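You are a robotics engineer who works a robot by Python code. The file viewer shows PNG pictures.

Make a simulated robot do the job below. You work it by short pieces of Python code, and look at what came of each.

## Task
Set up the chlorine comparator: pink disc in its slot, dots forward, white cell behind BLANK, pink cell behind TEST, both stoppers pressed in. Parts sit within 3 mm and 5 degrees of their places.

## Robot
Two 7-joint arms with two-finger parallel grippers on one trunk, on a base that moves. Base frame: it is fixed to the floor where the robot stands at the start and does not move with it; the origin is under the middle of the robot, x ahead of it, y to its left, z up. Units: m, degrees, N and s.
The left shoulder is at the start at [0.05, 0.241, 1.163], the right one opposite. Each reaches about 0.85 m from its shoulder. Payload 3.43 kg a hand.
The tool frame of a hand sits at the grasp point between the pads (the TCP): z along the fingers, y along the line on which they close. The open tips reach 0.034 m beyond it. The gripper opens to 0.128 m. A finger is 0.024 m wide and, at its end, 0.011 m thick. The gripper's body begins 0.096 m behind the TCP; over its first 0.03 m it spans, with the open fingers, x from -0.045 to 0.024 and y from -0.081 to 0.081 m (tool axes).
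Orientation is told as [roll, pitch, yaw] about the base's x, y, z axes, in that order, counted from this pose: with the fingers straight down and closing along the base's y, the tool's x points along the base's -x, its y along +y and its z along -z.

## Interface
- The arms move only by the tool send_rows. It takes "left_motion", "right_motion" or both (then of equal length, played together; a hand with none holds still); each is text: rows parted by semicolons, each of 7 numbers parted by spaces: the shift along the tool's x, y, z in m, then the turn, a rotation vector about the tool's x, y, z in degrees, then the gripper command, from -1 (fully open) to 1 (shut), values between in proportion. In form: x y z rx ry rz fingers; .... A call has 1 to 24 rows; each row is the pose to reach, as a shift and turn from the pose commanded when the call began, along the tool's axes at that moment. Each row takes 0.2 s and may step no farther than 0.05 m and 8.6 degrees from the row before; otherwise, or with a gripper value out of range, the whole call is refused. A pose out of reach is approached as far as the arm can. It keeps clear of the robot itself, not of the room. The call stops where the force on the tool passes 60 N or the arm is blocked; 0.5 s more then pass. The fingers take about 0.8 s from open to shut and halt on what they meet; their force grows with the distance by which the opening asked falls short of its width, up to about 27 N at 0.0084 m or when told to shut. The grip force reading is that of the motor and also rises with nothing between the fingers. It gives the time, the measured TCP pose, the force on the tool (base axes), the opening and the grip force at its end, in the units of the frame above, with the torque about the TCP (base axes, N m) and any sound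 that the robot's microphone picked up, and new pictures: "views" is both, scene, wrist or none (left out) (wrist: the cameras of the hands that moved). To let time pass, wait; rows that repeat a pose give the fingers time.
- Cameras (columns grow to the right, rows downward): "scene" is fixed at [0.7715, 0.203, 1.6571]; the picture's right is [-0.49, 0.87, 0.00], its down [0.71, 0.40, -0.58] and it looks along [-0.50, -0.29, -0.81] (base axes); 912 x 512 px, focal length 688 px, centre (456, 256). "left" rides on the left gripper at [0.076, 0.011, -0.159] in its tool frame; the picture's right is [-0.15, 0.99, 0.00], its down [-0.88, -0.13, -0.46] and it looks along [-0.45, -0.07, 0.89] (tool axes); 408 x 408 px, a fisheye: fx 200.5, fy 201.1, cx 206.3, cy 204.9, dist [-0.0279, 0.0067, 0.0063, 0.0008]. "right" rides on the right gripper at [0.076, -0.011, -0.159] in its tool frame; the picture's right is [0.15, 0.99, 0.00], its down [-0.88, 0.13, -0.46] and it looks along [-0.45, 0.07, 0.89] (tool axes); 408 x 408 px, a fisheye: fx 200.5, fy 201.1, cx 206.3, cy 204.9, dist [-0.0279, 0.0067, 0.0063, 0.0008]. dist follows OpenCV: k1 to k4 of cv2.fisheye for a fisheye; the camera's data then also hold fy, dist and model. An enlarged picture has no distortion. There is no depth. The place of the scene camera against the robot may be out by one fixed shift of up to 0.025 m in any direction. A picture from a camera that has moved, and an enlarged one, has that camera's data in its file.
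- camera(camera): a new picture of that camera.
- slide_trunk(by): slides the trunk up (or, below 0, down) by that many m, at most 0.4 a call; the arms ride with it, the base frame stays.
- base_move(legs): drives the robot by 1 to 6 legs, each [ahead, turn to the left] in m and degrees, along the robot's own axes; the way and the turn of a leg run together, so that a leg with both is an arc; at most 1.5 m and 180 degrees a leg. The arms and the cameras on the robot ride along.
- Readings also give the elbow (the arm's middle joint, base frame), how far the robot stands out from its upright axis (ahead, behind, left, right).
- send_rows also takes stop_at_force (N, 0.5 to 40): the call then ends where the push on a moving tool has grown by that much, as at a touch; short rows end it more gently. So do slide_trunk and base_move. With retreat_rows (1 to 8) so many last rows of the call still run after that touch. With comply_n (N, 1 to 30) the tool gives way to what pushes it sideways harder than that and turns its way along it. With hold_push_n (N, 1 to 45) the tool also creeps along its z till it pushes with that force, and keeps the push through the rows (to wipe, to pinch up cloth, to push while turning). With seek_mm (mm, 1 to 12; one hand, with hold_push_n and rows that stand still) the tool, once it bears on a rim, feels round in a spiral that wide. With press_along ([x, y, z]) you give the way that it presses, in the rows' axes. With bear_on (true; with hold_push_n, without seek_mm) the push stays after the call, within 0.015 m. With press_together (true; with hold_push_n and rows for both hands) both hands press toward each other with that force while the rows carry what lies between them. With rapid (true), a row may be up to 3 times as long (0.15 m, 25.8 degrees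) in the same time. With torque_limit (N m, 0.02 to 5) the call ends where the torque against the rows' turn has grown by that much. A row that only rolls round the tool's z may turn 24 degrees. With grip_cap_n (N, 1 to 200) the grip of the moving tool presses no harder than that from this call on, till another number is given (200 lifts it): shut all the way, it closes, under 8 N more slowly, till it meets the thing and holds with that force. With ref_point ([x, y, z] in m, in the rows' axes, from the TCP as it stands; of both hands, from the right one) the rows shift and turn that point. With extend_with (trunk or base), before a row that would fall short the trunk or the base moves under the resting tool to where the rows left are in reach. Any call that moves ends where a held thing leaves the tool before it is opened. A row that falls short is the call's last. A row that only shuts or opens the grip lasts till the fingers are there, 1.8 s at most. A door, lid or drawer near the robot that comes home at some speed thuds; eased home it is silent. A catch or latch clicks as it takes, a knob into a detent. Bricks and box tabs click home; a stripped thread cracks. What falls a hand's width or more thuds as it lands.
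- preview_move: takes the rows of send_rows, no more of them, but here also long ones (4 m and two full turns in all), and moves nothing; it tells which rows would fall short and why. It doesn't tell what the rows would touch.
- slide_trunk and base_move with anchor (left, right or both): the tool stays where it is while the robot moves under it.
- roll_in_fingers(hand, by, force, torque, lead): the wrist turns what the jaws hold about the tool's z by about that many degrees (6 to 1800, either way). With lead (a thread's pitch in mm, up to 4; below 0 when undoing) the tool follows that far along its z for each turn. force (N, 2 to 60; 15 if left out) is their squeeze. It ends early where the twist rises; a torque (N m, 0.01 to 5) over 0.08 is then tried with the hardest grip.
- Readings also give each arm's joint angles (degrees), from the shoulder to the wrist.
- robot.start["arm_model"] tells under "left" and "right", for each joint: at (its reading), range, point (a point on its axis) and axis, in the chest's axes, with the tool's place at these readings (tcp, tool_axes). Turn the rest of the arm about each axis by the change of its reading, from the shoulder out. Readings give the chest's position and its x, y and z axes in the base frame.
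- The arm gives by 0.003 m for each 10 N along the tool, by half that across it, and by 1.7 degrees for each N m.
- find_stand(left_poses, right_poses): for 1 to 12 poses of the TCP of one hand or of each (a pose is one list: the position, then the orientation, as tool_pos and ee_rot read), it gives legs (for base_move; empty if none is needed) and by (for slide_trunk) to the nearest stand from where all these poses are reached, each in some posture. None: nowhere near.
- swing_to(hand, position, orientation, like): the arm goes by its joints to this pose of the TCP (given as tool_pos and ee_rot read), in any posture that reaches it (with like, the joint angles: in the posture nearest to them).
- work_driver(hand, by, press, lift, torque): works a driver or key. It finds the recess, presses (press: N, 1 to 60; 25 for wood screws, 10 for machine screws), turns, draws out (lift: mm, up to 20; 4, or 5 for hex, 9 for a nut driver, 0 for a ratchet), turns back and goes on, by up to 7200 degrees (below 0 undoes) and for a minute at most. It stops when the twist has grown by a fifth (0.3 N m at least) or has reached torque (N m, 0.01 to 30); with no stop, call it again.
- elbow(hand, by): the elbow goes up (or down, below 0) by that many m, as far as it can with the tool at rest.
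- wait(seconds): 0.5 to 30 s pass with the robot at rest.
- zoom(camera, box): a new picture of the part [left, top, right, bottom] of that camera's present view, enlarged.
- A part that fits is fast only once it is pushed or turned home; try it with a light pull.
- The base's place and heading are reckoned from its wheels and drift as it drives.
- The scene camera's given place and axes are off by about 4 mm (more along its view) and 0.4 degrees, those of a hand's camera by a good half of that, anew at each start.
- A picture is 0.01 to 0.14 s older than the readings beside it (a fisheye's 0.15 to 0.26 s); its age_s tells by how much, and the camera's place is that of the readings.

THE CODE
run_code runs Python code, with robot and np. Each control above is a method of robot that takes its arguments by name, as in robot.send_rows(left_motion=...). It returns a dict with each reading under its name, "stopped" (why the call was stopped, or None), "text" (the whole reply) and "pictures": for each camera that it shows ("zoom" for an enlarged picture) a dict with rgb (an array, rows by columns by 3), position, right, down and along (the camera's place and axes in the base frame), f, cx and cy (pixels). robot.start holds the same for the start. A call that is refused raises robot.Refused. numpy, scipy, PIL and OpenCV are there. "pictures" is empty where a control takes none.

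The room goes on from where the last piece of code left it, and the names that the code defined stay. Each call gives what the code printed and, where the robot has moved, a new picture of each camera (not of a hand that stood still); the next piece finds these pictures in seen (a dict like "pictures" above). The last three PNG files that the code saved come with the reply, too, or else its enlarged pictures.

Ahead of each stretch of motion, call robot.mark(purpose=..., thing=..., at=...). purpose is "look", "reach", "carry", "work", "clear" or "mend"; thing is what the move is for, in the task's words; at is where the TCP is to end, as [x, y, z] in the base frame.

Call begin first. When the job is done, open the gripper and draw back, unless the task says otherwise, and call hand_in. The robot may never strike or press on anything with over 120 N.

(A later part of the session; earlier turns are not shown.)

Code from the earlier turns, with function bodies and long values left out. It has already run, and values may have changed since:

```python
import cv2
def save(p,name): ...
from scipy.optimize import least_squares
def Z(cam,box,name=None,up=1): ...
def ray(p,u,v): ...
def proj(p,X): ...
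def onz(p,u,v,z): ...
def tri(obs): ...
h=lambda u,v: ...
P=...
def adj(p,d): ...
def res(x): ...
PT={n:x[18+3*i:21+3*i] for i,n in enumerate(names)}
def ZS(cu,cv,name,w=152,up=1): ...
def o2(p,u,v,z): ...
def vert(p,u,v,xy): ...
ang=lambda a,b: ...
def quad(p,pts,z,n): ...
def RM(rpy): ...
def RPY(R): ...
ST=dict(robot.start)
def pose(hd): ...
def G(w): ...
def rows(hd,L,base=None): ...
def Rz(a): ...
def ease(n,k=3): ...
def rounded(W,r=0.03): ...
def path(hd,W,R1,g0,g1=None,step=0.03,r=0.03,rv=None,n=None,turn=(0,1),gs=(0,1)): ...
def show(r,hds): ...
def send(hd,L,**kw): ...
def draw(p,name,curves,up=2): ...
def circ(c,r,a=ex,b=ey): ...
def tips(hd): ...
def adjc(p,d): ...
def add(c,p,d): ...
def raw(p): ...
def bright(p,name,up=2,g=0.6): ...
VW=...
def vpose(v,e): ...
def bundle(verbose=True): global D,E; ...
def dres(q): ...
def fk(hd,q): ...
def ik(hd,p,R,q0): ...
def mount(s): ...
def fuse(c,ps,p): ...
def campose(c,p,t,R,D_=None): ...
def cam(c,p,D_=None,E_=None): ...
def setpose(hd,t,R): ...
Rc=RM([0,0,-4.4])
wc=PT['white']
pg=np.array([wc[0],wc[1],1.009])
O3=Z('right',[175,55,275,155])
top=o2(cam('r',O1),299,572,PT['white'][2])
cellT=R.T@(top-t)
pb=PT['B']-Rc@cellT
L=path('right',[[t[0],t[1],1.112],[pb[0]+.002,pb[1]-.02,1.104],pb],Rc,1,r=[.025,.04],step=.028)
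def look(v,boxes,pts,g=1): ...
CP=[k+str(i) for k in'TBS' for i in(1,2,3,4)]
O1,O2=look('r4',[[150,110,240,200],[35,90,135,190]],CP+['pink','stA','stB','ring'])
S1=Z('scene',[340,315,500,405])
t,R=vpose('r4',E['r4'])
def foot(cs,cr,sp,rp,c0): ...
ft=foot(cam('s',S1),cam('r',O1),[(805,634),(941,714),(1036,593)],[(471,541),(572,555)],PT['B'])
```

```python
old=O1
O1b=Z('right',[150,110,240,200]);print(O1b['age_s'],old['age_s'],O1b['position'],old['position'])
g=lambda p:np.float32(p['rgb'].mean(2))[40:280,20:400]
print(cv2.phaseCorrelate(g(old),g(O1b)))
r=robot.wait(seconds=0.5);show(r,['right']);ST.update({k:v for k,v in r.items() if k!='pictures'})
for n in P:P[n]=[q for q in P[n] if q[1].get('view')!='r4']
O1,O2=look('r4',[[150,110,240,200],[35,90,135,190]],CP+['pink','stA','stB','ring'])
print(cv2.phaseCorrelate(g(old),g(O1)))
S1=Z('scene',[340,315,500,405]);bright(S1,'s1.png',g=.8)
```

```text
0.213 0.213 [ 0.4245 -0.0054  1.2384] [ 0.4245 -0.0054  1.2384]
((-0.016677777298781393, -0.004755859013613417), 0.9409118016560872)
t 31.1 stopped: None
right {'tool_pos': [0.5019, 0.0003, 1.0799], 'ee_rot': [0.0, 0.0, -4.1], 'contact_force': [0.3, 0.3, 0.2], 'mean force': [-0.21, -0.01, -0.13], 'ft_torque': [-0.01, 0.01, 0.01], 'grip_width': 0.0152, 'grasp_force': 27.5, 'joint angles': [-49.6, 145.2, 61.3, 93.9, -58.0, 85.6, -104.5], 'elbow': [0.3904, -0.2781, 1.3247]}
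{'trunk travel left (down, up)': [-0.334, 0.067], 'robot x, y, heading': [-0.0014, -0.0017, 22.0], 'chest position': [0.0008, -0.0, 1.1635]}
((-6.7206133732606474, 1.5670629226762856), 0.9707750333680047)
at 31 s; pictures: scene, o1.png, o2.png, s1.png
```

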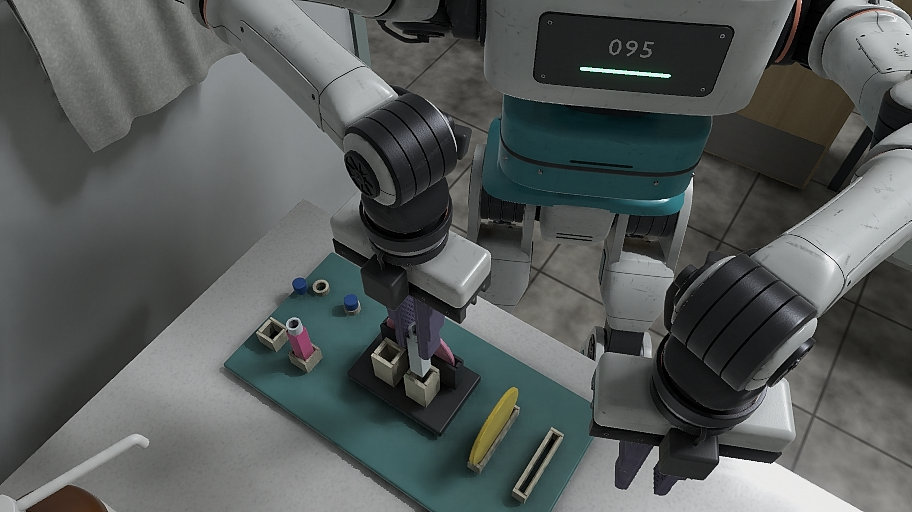

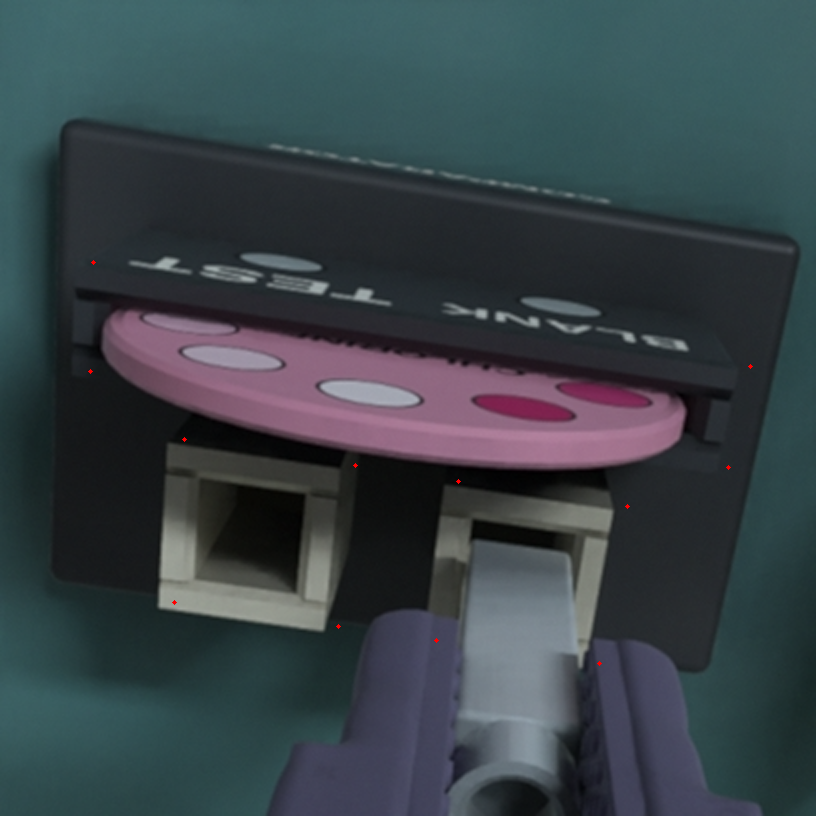

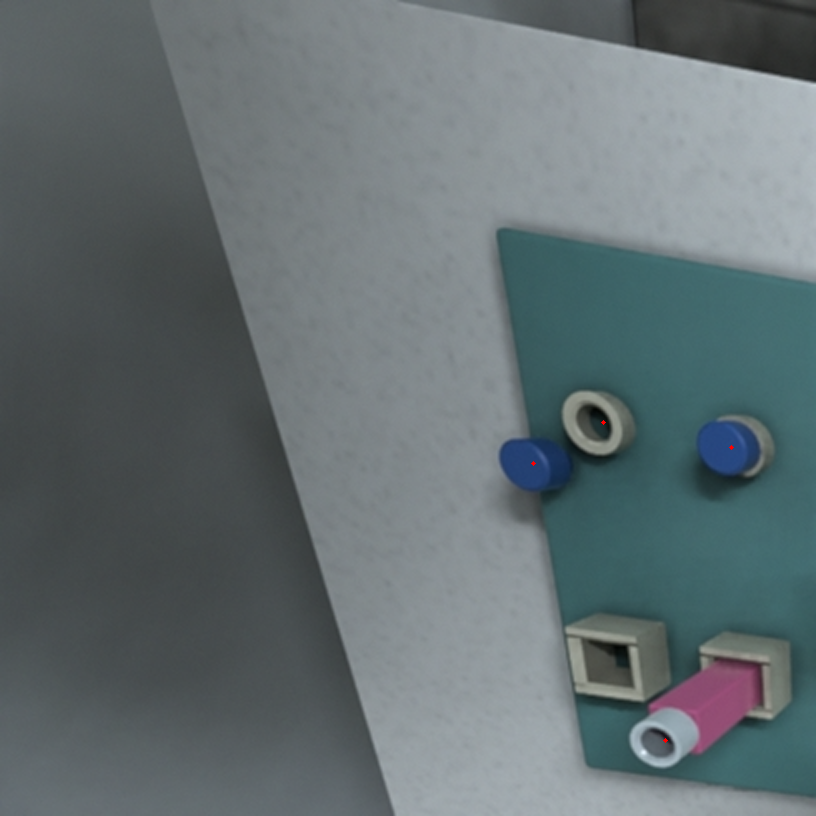

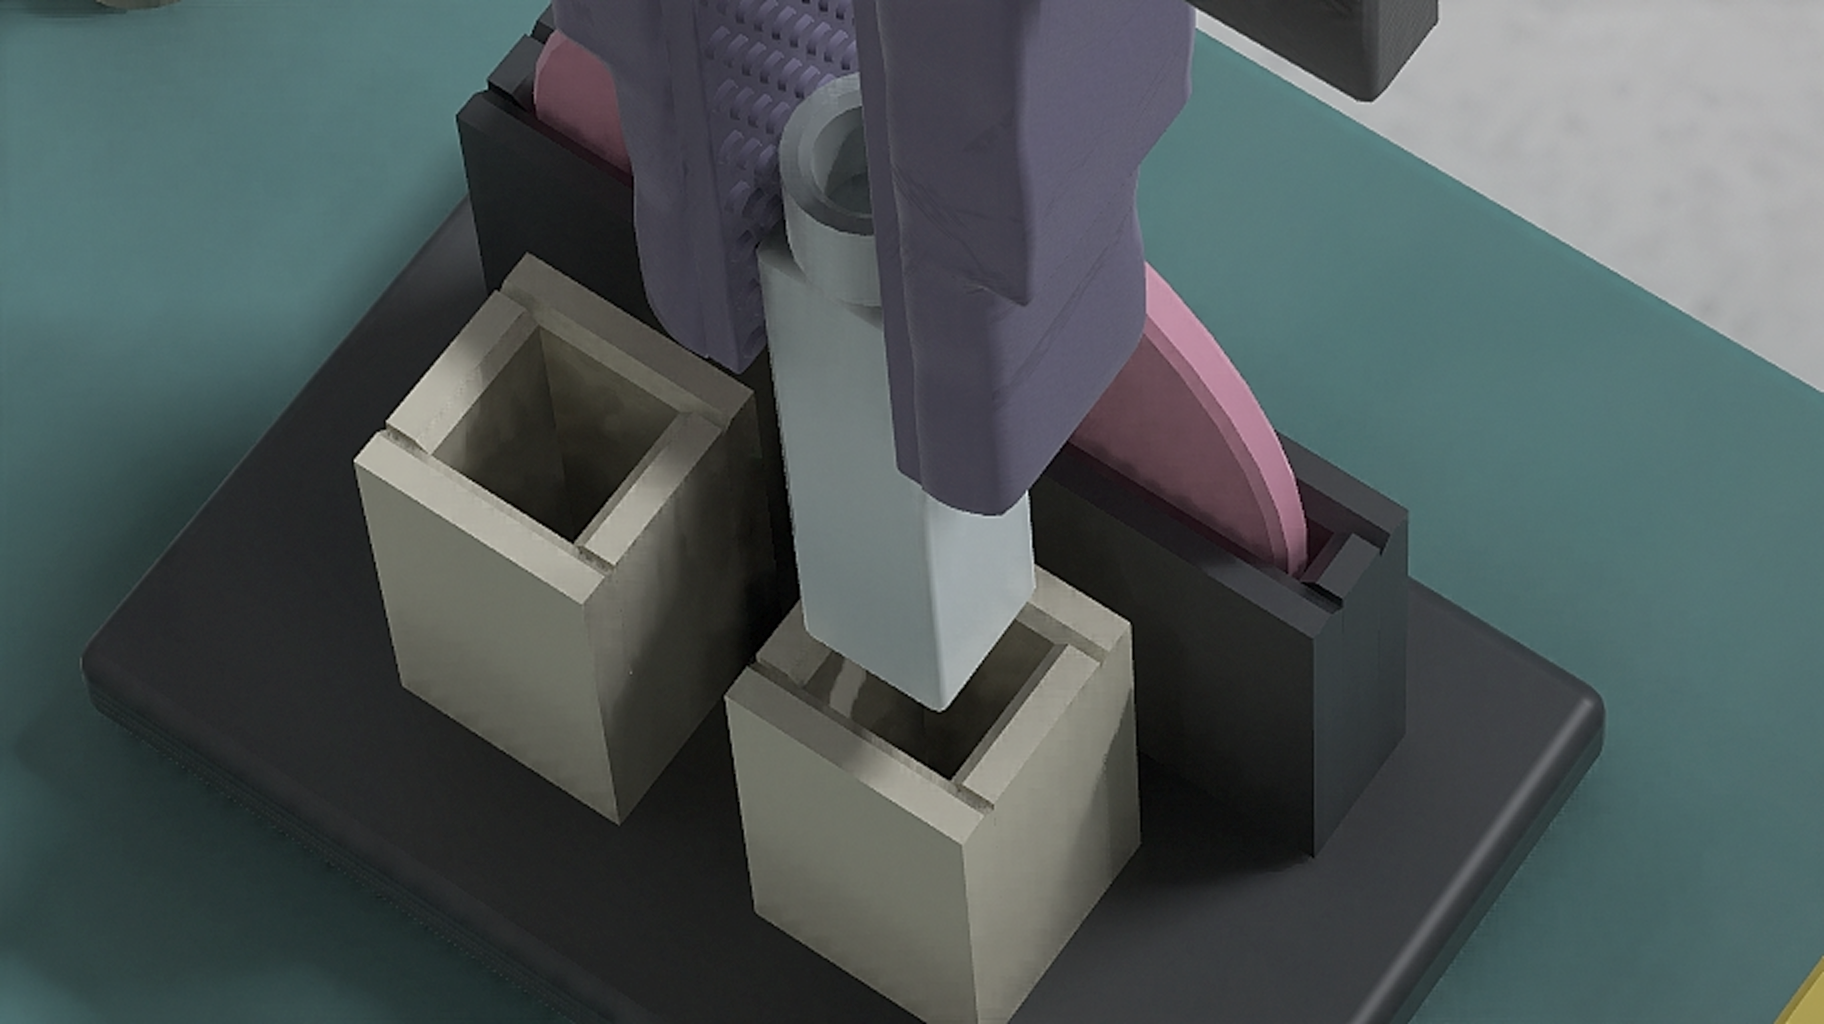

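```python
add('r',O1,{'T1':(168,443),'T2':(340,468),'T3':(324,631),'T4':(158,607),'B1':(444,485),'B2':(613,510),'S1':(76,265),'S2':(738,369),'S3':(717,471),'S4':(71,375)})
add('r',O2,{'pink':(655,742),'stA':(522,465),'ring':(591,423),'stB':(722,448)})
bundle(False)
t,R=vpose('r4',E['r4']);setpose('right',t,R)
ft=foot(cam('s',S1),cam('r',O1),[(804,632),(940,712),(1035,591)],[(471,541),(572,555)],PT['B'])
d=PT['B']-ft[:3];d[2]=0;print('pred top',t+R@cellT,'corr',d)
assert np.linalg.norm(d)<.0015
L=[(t+d+[0,0,-z],R,1) for z in(.004,.012,.022,.032,.042,.05,.053,.055,.057,.059,.061)]
r=send('right',L,stop_at_force=5)
S1=Z('scene',[340,315,500,405]);bright(S1,'s1.png',g=.8,up=1)
```

```text
cost 60.29504538770888 max 3.7006578293152734
r4 [0.5019 0.0001 1.0791] [ 0.12 -0.02 -4.28]
ring [ 0.4413 -0.1865  0.9295]
stA [ 0.4556 -0.2067  0.9418]
stB [ 0.4451 -0.1367  0.9424]
pink [ 0.5298 -0.1435  1.0046]
white [ 0.5259 -0.1933  1.0045]
T [ 0.4996 -0.0428  0.983 ] -4.35 [0.9829 0.9831 0.983  0.9829]
B [0.5029 0.0011 0.9831] -4.02 [0.983  0.9835 0.9833 0.9828]
S [ 0.4714 -0.0187  0.9829] -4.32 [0.9831 0.9827 0.9828 0.9828]
foot [ 0.5028  0.0003  0.9924 -4.4217] [ 1.1 -0.7 -0.1  1.1  0.1 -0.3  0.3  0.3 -2.2  0.5]
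pred top [ 0.5024 -0.0001  1.0753] corr [0.0002 0.0008 0.    ]
t 34.8 stopped: stopped in row 11 (right hand): the force on the tool changed by as much as was asked; the commanded pose now lies on the row's line, as far along as the tool got
right {'tool_pos': [0.5019, 0.0016, 1.0217], 'ee_rot': [0.0, -0.1, -4.1], 'contact_force': [0.6, -0.5, 0.8], 'ft_torque': [0.0, 0.02, 0.01], 'grip_width': 0.0152, 'grasp_force': 26.6, 'joint angles': [-54.3, 144.5, 58.8, 98.0, -62.6, 78.7, -102.2], 'elbow': [0.4004, -0.2786, 1.3056]}
{"right joints allow a turn about the tool's z of": [270.0, -70.0], 'trunk travel left (down, up)': [-0.335, 0.066], 'robot x, y, heading': [-0.0014, -0.0017, 22.0], 'chest position': [0.0007, -0.0, 1.1634], 'stopped in row 11 (right hand)': "the force on the tool changed by as much as was asked; the commanded pose now lies on the row's line, as far along as the tool got"}
at 35 s; pictures: scene, right, s1.png
```

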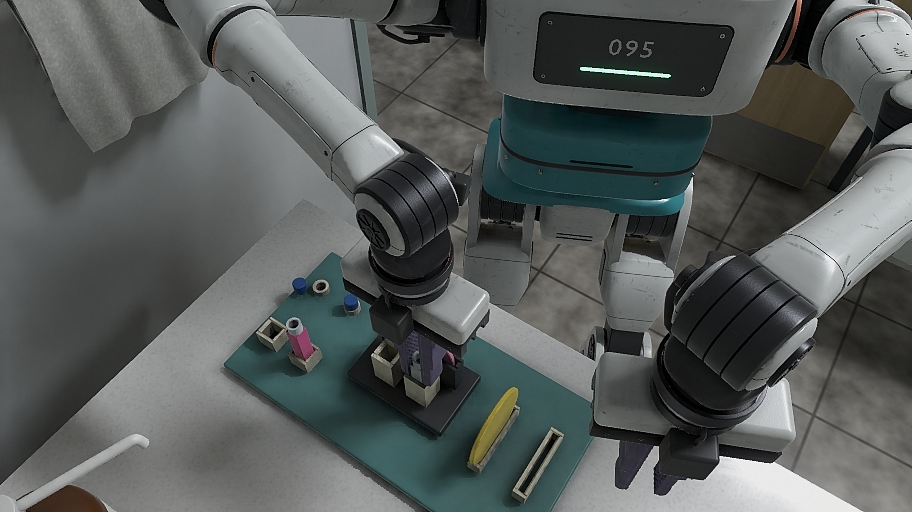

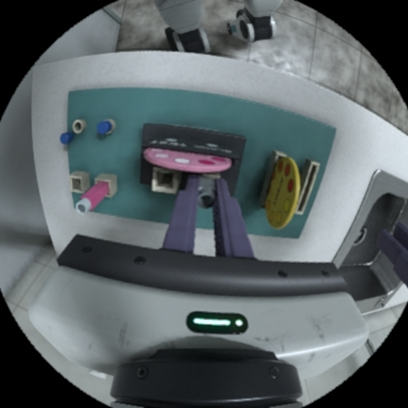

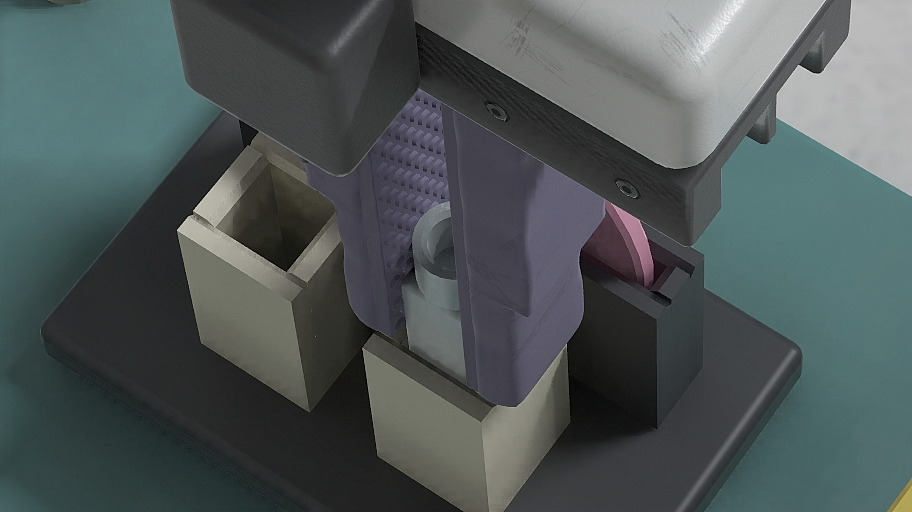

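```python
def settle():
    r=robot.wait(seconds=0.5);ST.update({k:v for k,v in r.items() if k!='pictures'});return r
t0=t+d;t0[2]=1.0215;setpose('right',t0,R)
pc=PT['pink']
robot.mark(purpose='clear',thing='white cell',at=list(t0+[0,0,.05]))
r=send('right',[(t0,R,G(.03))]);setpose('right',t0,R)
robot.mark(purpose='reach',thing='pink cell',at=[pc[0],pc[1],1.01])
L=path('right',[t0+[0,0,.06],[pc[0],pc[1],1.078],[pc[0],pc[1],1.05]],Rc,G(.03),r=[.022,.025],step=.028);print(len(L))
r=send('right',L);settle()
O1,O2,O3=look('r5',[[160,125,260,225],[245,110,345,210],[135,60,235,160]],CP+['pink','stA','stB','ring'])
```

```text
t 35.4 stopped: None
right {'tool_pos': [0.5019, 0.0015, 1.0216], 'ee_rot': [0.0, 0.0, -4.1], 'contact_force': [-0.1, -0.8, -0.4], 'mean force': [-0.24, 0.29, 0.58], 'ft_torque': [0.01, -0.01, 0.02], 'grip_width': 0.0301, 'grasp_force': 0.0, 'joint angles': [-54.3, 144.5, 58.8, 98.0, -62.6, 78.7, -102.2], 'elbow': [0.4004, -0.2786, 1.3056]}
{"right joints allow a turn about the tool's z of": [270.0, -70.0], 'trunk travel left (down, up)': [-0.335, 0.066], 'robot x, y, heading': [-0.0014, -0.0017, 22.0], 'chest position': [0.0008, -0.0, 1.1635]}
11
t 38.1 stopped: None
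right {'tool_pos': [0.5304, -0.143, 1.0509], 'ee_rot': [0.1, 0.0, -4.0], 'contact_force': [0.7, -0.6, 0.1], 'ft_torque': [0.01, 0.02, 0.03], 'grip_width': 0.0301, 'grasp_force': 0.0, 'joint angles': [-45.6, 122.2, 54.7, 101.5, -67.7, 89.6, -117.4], 'elbow': [0.3566, -0.3879, 1.2784]}
{"right joints allow a turn about the tool's z of": [300.0, -50.0], 'trunk travel left (down, up)': [-0.335, 0.066], 'robot x, y, heading': [-0.0014, -0.0017, 22.0], 'chest position': [0.0009, -0.0001, 1.1631]}
at 39 s; pictures: scene, right, o1.png, o2.png, o3.png
```

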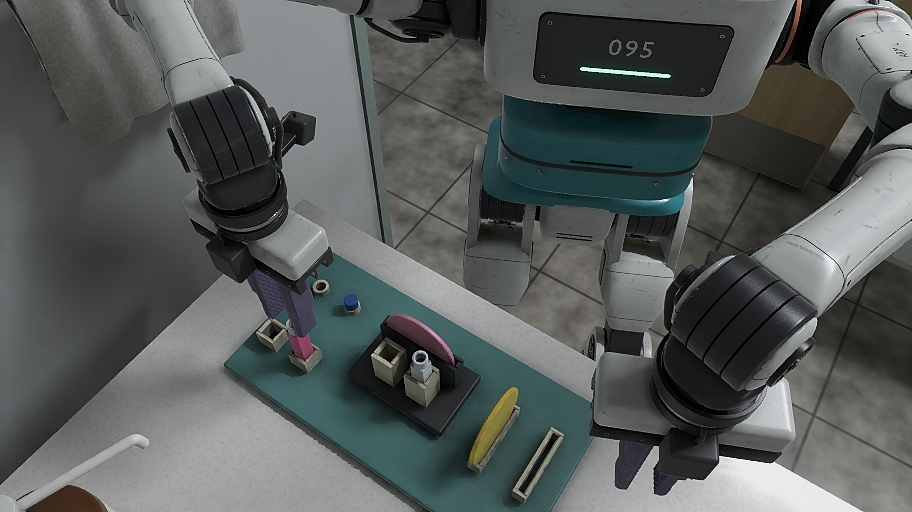

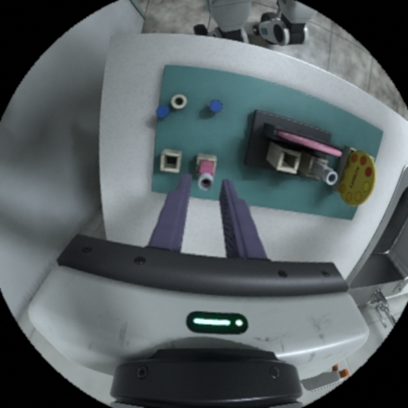

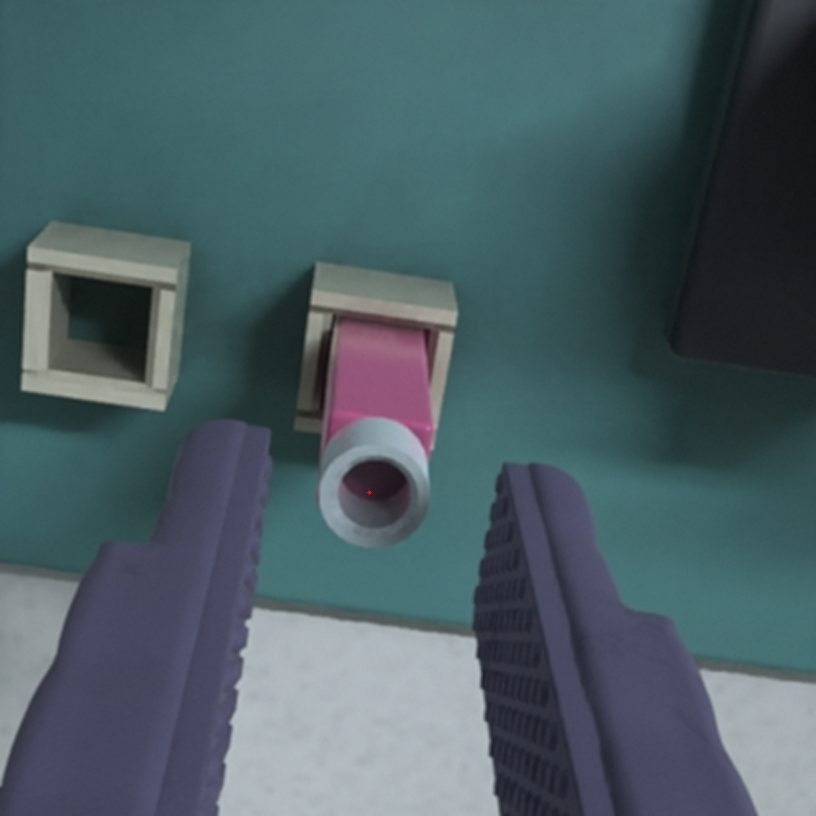

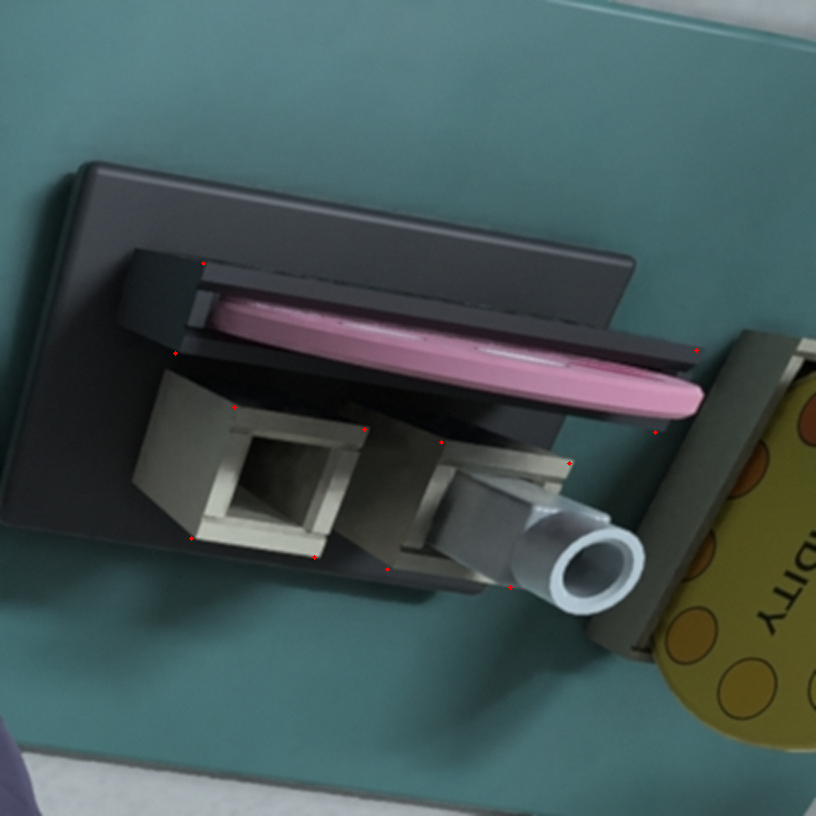

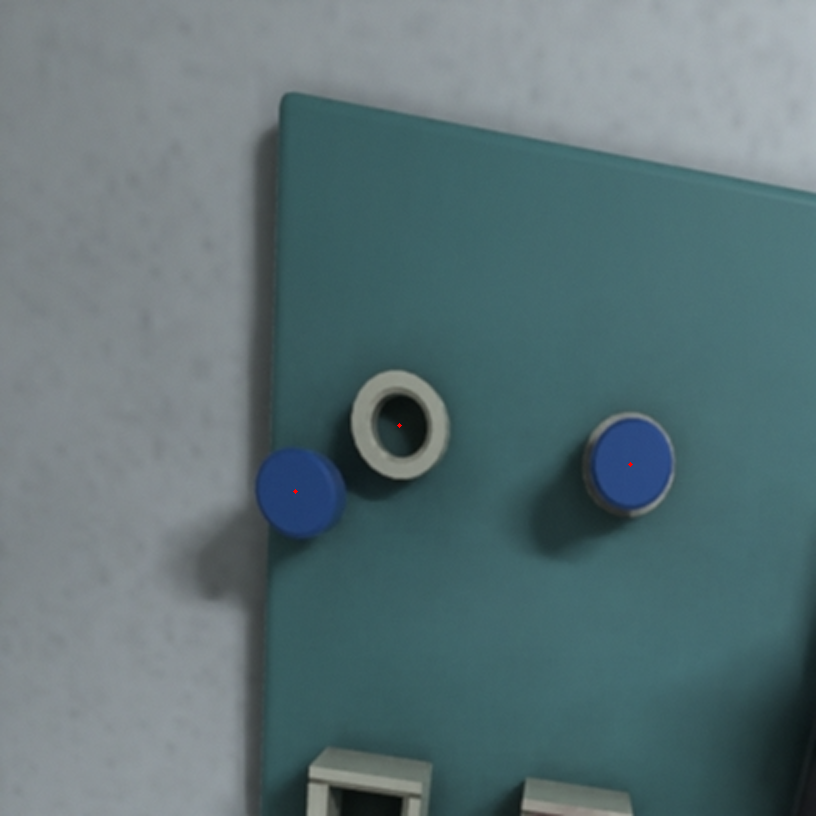

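```python
add('r',O1,{'pink':(374,494)})
add('r',O2,{'T1':(237,406),'T2':(369,427),'T3':(319,557),'T4':(194,538),'B1':(444,440),'B2':(575,460),'B4':(392,569),'S1':(205,263),'S4':(177,352),'S2':(700,347),'wtop':(597,570)})
add('r',O3,{'stA':(296,493),'ring':(399,425),'stB':(633,463)})
SW=Z('scene',[340,315,500,405]);bright(SW,'sw.png',g=.8)
bundle(False)
t,R=vpose('r5',E['r5']);setpose('right',t,R)
pc=o2(cam('r',O1),374,494,PT['pink'][2]);print(pc)
pg=np.array([pc[0],pc[1],1.0095])
L=path('right',[pg+[0,0,.03],pg],Rc,G(.03),G(.026),step=.014,r=.01,turn=(0,.5))+[(pg,Rc,1.)]
r=send('right',L)
assert .013<r['right_grip_width']<.018 and not r['stopped']
setpose('right',pg,Rc)
pb=PT['T']+[0,.0006,0];pb[2]=1.079
robot.mark(purpose='carry',thing='pink cell',at=[pb[0],pb[1],1.023])
L=path('right',[[pg[0],pg[1],1.094],[pb[0]+.002,pb[1]-.008,1.094],pb],Rc,1,r=[.03,.02],step=.026);print(len(L))
r=send('right',L);settle()
O1,O2=look('r6',[[175,110,275,210],[55,80,155,180]],CP+['stA','stB','ring'])
S1=Z('scene',[320,305,480,395]);bright(S1,'s1.png',g=.8)
```

```text
cost 63.57182359711921 max 3.713607405264145
r5 [ 0.5303 -0.1428  1.0501] [-0.01 -0.06 -4.23]
ring [ 0.4413 -0.1865  0.9295]
stA [ 0.4557 -0.2066  0.9418]
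stB [ 0.4451 -0.1366  0.9424]
pink [ 0.5299 -0.1434  1.0047]
white [ 0.5259 -0.1932  1.0045]
T [ 0.4996 -0.0428  0.983 ] -4.31 [0.9829 0.9831 0.9831 0.9829]
B [0.5029 0.0011 0.9832] -3.95 [0.983  0.9835 0.9834 0.9829]
S [ 0.4714 -0.0186  0.9829] -4.3 [0.9832 0.9826 0.9828 0.9828]
[ 0.5299 -0.1433  1.0047]
t 40.7 stopped: None
right {'tool_pos': [0.5285, -0.1432, 1.0097], 'ee_rot': [0.0, 0.0, -4.5], 'contact_force': [-0.2, 0.5, -0.8], 'ft_torque': [0.0, -0.02, -0.03], 'grip_width': 0.0153, 'grasp_force': 27.1, 'joint angles': [-48.5, 121.2, 52.0, 104.2, -70.7, 84.3, -115.9], 'elbow': [0.3652, -0.3892, 1.2665]}
{"right joints allow a turn about the tool's z of": [300.0, -50.0], 'trunk travel left (down, up)': [-0.335, 0.066], 'robot x, y, heading': [-0.0014, -0.0017, 22.0], 'chest position': [0.0008, -0.0, 1.1632]}
10
t 43.1 stopped: None
right {'tool_pos': [0.4988, -0.0409, 1.081], 'ee_rot': [0.0, 0.0, -4.6], 'contact_force': [-0.7, -0.7, 0.0], 'ft_torque': [-0.02, -0.02, 0.0], 'grip_width': 0.0157, 'grasp_force': 27.3, 'joint angles': [-46.6, 137.9, 59.6, 99.2, -59.5, 87.0, -105.7], 'elbow': [0.3766, -0.3164, 1.3204]}
{"right joints allow a turn about the tool's z of": [280.0, -70.0], 'trunk travel left (down, up)': [-0.335, 0.066], 'robot x, y, heading': [-0.0014, -0.0017, 22.0], 'chest position': [0.0005, 0.0002, 1.1635]}
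at 44 s; pictures: scene, right, o1.png, o2.png, s1.png
```

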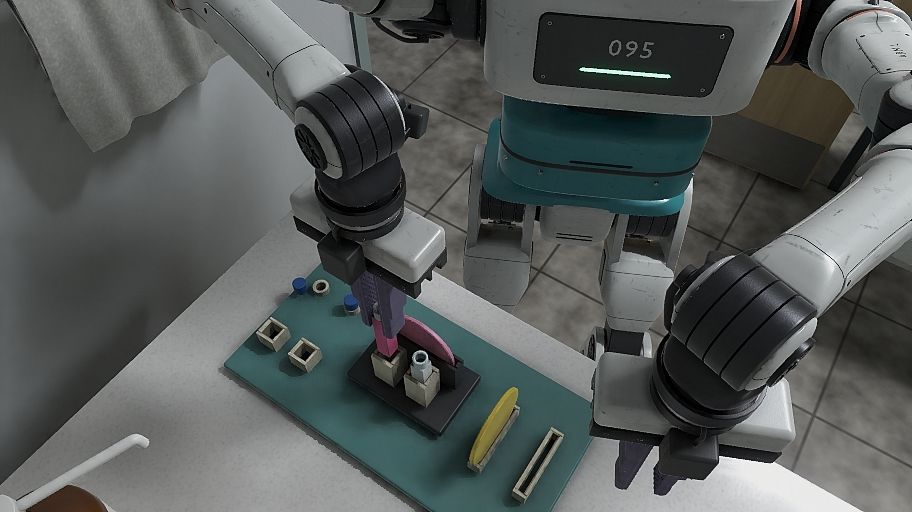

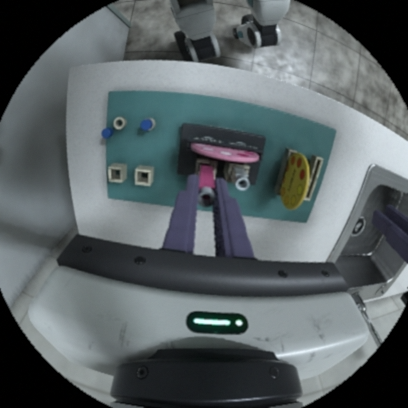

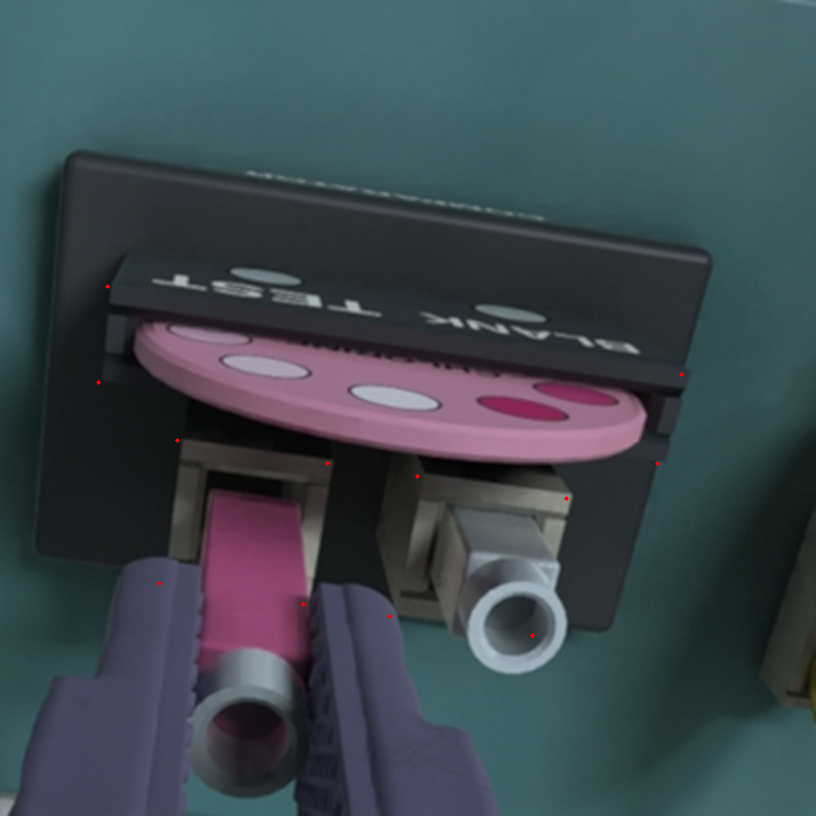

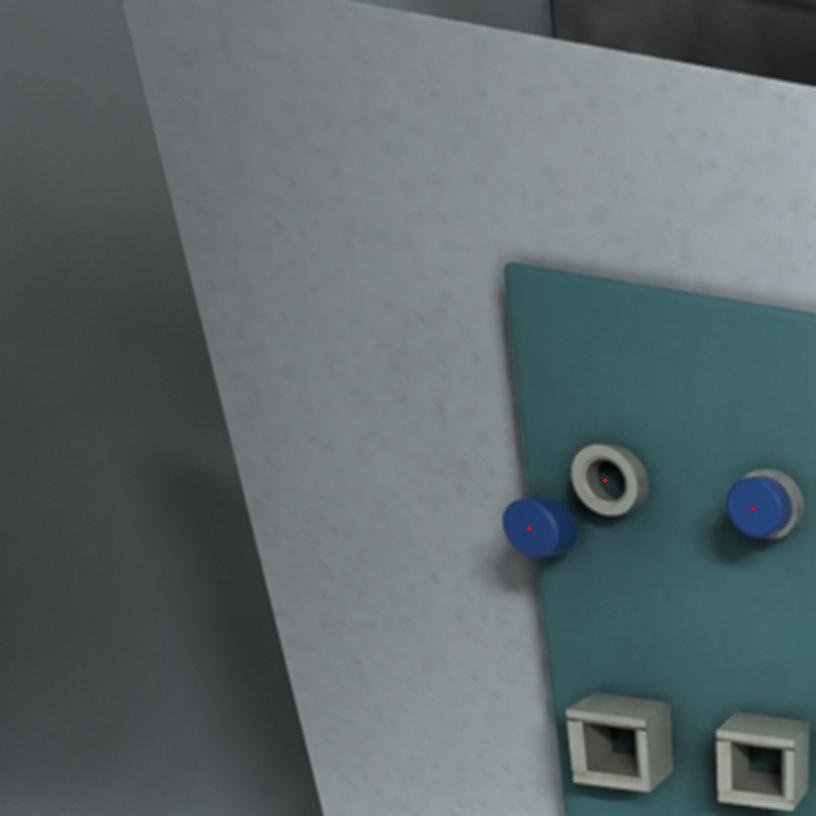

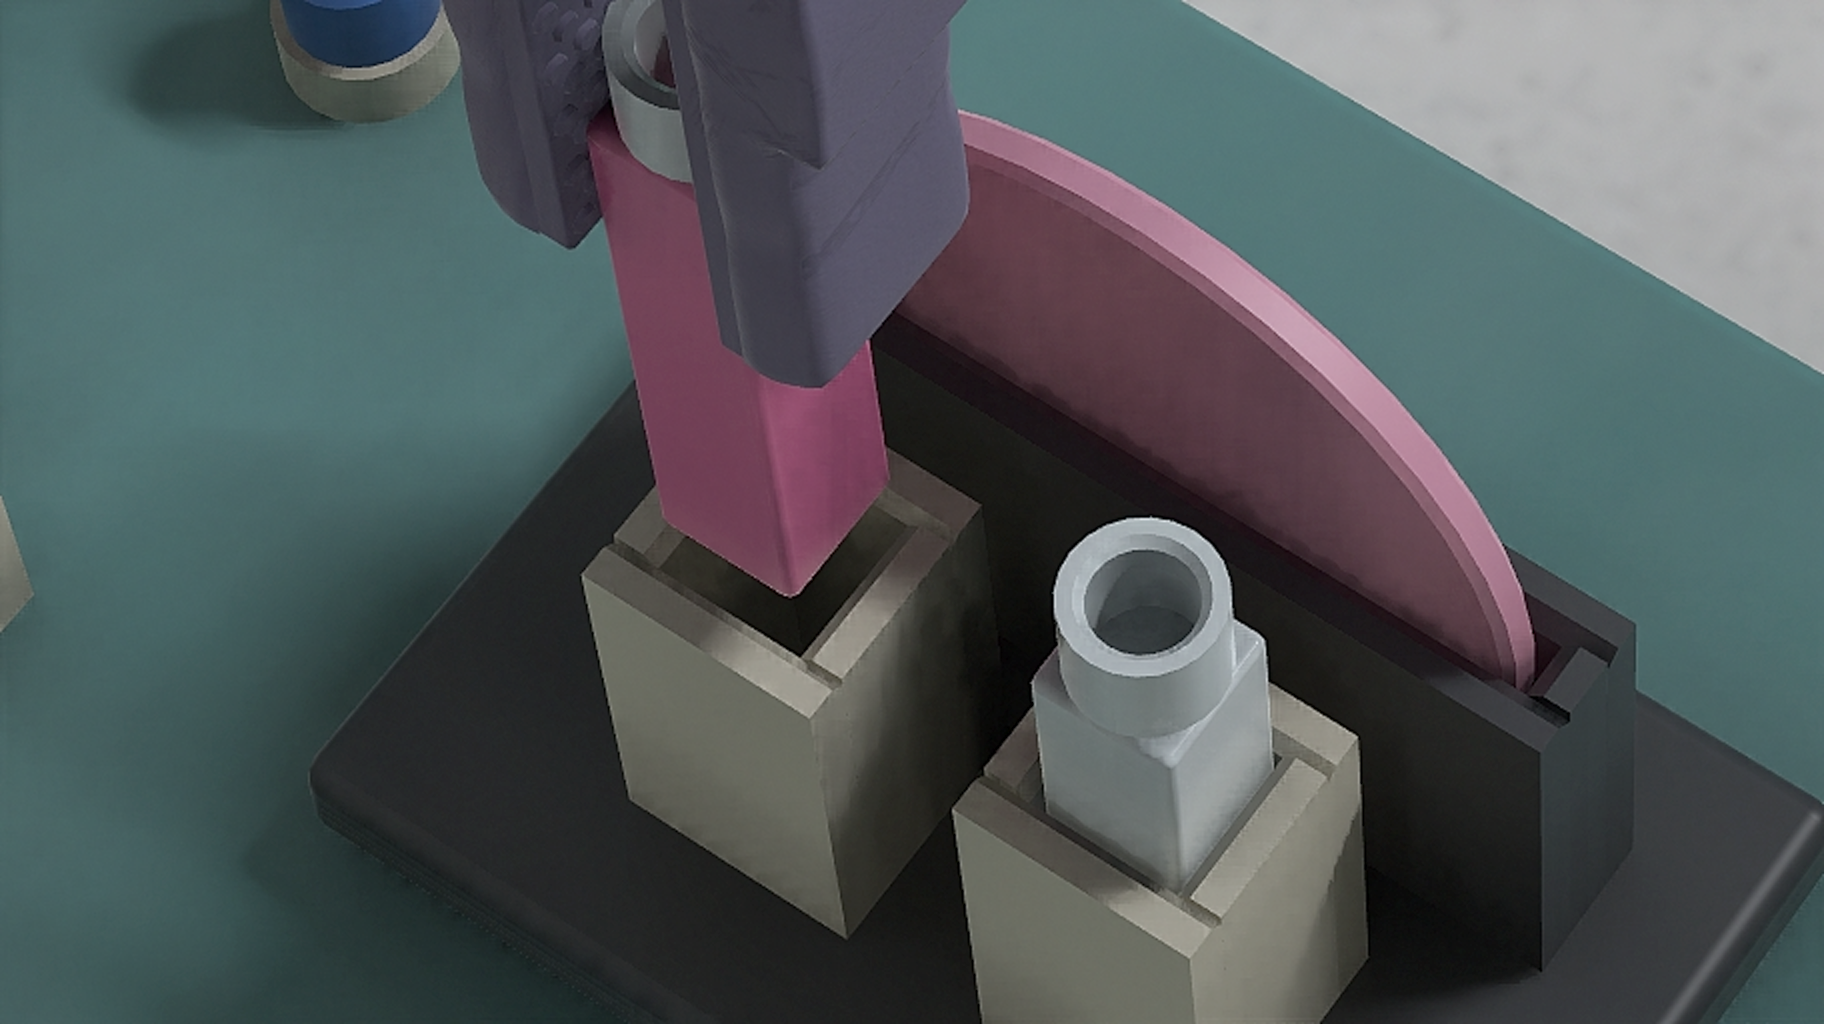

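```python
add('r',O1,{'T1':(182,438),'T2':(333,460),'B1':(422,474),'B2':(572,495),'B4':(395,616),'S1':(112,285),'S2':(688,372),'S3':(664,461),'S4':(103,381),'wtop':(517,627)})
add('r',O2,{'stA':(528,528),'ring':(604,480),'stB':(754,508)})
add('s',S1,{'wtop':(1143,597)})
bundle(False);print('wtop',PT['wtop'])
t,R=vpose('r6',E['r6']);setpose('right',t,R)
ft=foot(cam('s',S1),cam('r',O1),[(662,519),(793,597),(889,481)],[(209,489),(300,502)],PT['T'])
d=PT['T']-ft[:3];d[2]=0;print('top',o2(cam('r',O1),247,742,ft[2]+.083),'corr',d)
assert np.linalg.norm(d)<.0015
L=[(t+d+[0,0,-z],R,1) for z in(.004,.012,.022,.032,.042,.049,.052,.054,.056,.058,.06)]
r=send('right',L,stop_at_force=5)
t0=t+d;t0[2]=r['right_tool_pos'][2]
S1=Z('scene',[320,305,480,395]);bright(S1,'s1.png',g=.8,up=1)
```

```text
cost 67.45894497236559 max 3.6752855248250853
r6 [ 0.4993 -0.0424  1.0807] [ 0.07 -0.03 -4.65]
ring [ 0.4413 -0.1864  0.9295]
stA [ 0.4557 -0.2065  0.9418]
stB [ 0.4451 -0.1366  0.9424]
pink [ 0.5299 -0.1434  1.0046]
white [ 0.5259 -0.1932  1.0045]
T [ 0.4996 -0.0427  0.9829] -4.3 [0.9828 0.9831 0.983  0.9828]
B [0.5029 0.0012 0.9832] -3.89 [0.9829 0.9835 0.9834 0.9828]
S [ 0.4714 -0.0185  0.9828] -4.29 [0.9831 0.9826 0.9829 0.9827]
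wtop [0.5031 0.0015 1.0192]
foot [ 0.4996 -0.0426  0.9915 -4.4372] [ 0.9 -0.4 -0.5  0.9  0.2 -0.6  0.9  0.5 -1.9  0.1]
top [ 0.5001 -0.0429  1.0745] corr [-0.     -0.0001  0.    ]
t 47.2 stopped: stopped in row 11 (right hand): the force on the tool changed by as much as was asked; the commanded pose now lies on the row's line, as far along as the tool got
right {'tool_pos': [0.4993, -0.0424, 1.0242], 'ee_rot': [0.0, -0.1, -4.5], 'contact_force': [0.5, -0.4, 0.4], 'ft_torque': [-0.01, -0.03, 0.0], 'grip_width': 0.0157, 'grasp_force': 27.3, 'joint angles': [-50.5, 137.1, 55.9, 103.5, -63.7, 79.5, -103.9], 'elbow': [0.389, -0.3178, 1.3093]}
{"right joints allow a turn about the tool's z of": [280.0, -70.0], 'trunk travel left (down, up)': [-0.334, 0.067], 'robot x, y, heading': [-0.0014, -0.0017, 22.0], 'chest position': [0.0003, 0.0002, 1.1635], 'stopped in row 11 (right hand)': "the force on the tool changed by as much as was asked; the commanded pose now lies on the row's line, as far along as the tool got"}
at 47 s; pictures: scene, right, s1.png
```

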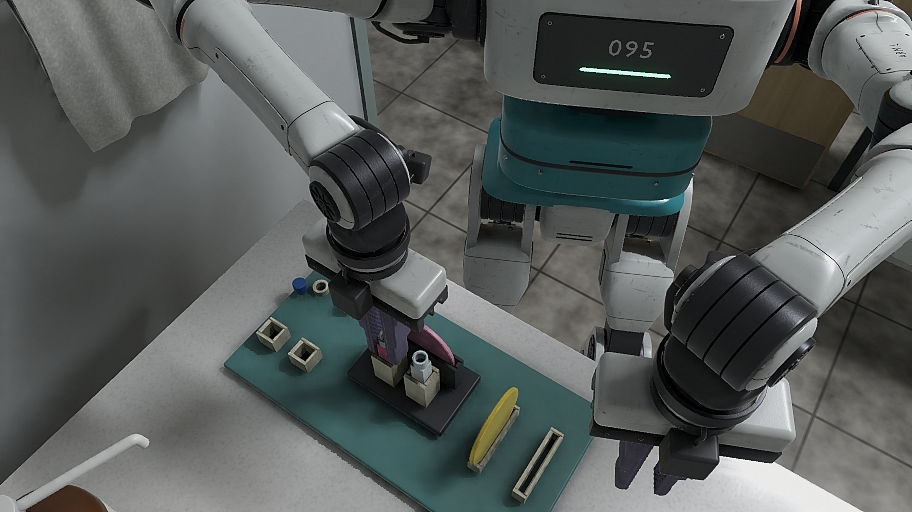

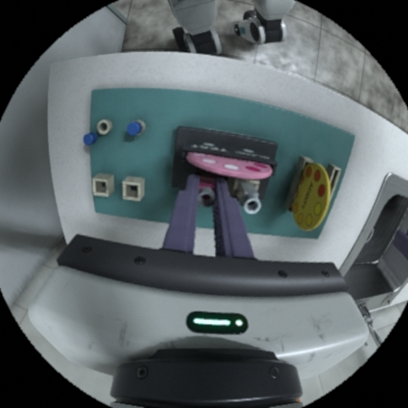

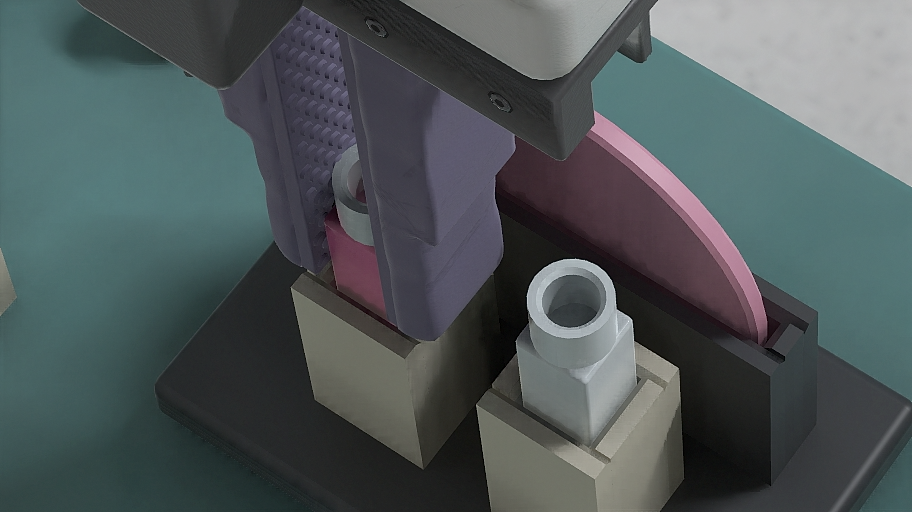

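```python
setpose('right',t0,R)
sb=PT['stB']
robot.mark(purpose='clear',thing='pink cell',at=list(t0+[0,0,.05]))
r=send('right',[(t0,R,G(.026))]);setpose('right',t0,R)
robot.mark(purpose='reach',thing='stopper',at=[sb[0],sb[1],.9655])
L=path('right',[t0+[0,0,.058],[sb[0],sb[1],1.074],[sb[0],sb[1],.988]],Rc,G(.026),G(.032),r=[.02,.045],step=.028,gs=(.3,.7));print(len(L))
pv=robot.preview_move(right_motion=rows('right',L))['text'];print(pv);assert 'every row' in pv
r=send('right',L);settle()
O1,O2=look('r7',[[120,115,240,235],[260,160,380,280]],CP+['stA','stB','ring','wtop'])
SW=Z('scene',[320,305,480,395]);bright(SW,'s1.png',g=.8)
```

```text
t 48.0 stopped: None
right {'tool_pos': [0.4993, -0.0424, 1.0242], 'ee_rot': [0.0, -0.1, -4.5], 'contact_force': [-0.2, 0.9, 0.4], 'mean force': [-0.08, 0.04, -0.03], 'ft_torque': [-0.02, 0.04, 0.0], 'grip_width': 0.0263, 'grasp_force': 0.0, 'joint angles': [-50.5, 137.1, 55.9, 103.5, -63.7, 79.5, -103.8], 'elbow': [0.389, -0.3178, 1.3093]}
{"right joints allow a turn about the tool's z of": [280.0, -70.0], 'trunk travel left (down, up)': [-0.334, 0.067], 'robot x, y, heading': [-0.0014, -0.0017, 22.0], 'chest position': [0.0004, 0.0002, 1.1635]}
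11
every row is in reach
t 50.7 stopped: None
right {'tool_pos': [0.4461, -0.1371, 0.9874], 'ee_rot': [0.1, 0.2, -4.0], 'contact_force': [0.0, -0.5, -0.2], 'ft_torque': [0.01, 0.02, 0.01], 'grip_width': 0.0311, 'grasp_force': 0.0, 'joint angles': [-42.8, 115.7, 47.9, 123.8, -73.1, 81.4, -103.0], 'elbow': [0.34, -0.4165, 1.2612]}
{"right joints allow a turn about the tool's z of": [290.0, -70.0], 'trunk travel left (down, up)': [-0.334, 0.067], 'robot x, y, heading': [-0.0014, -0.0017, 22.0], 'chest position': [0.0004, 0.0002, 1.1632]}
at 51 s; pictures: scene, right, o1.png, o2.png, s1.png
```

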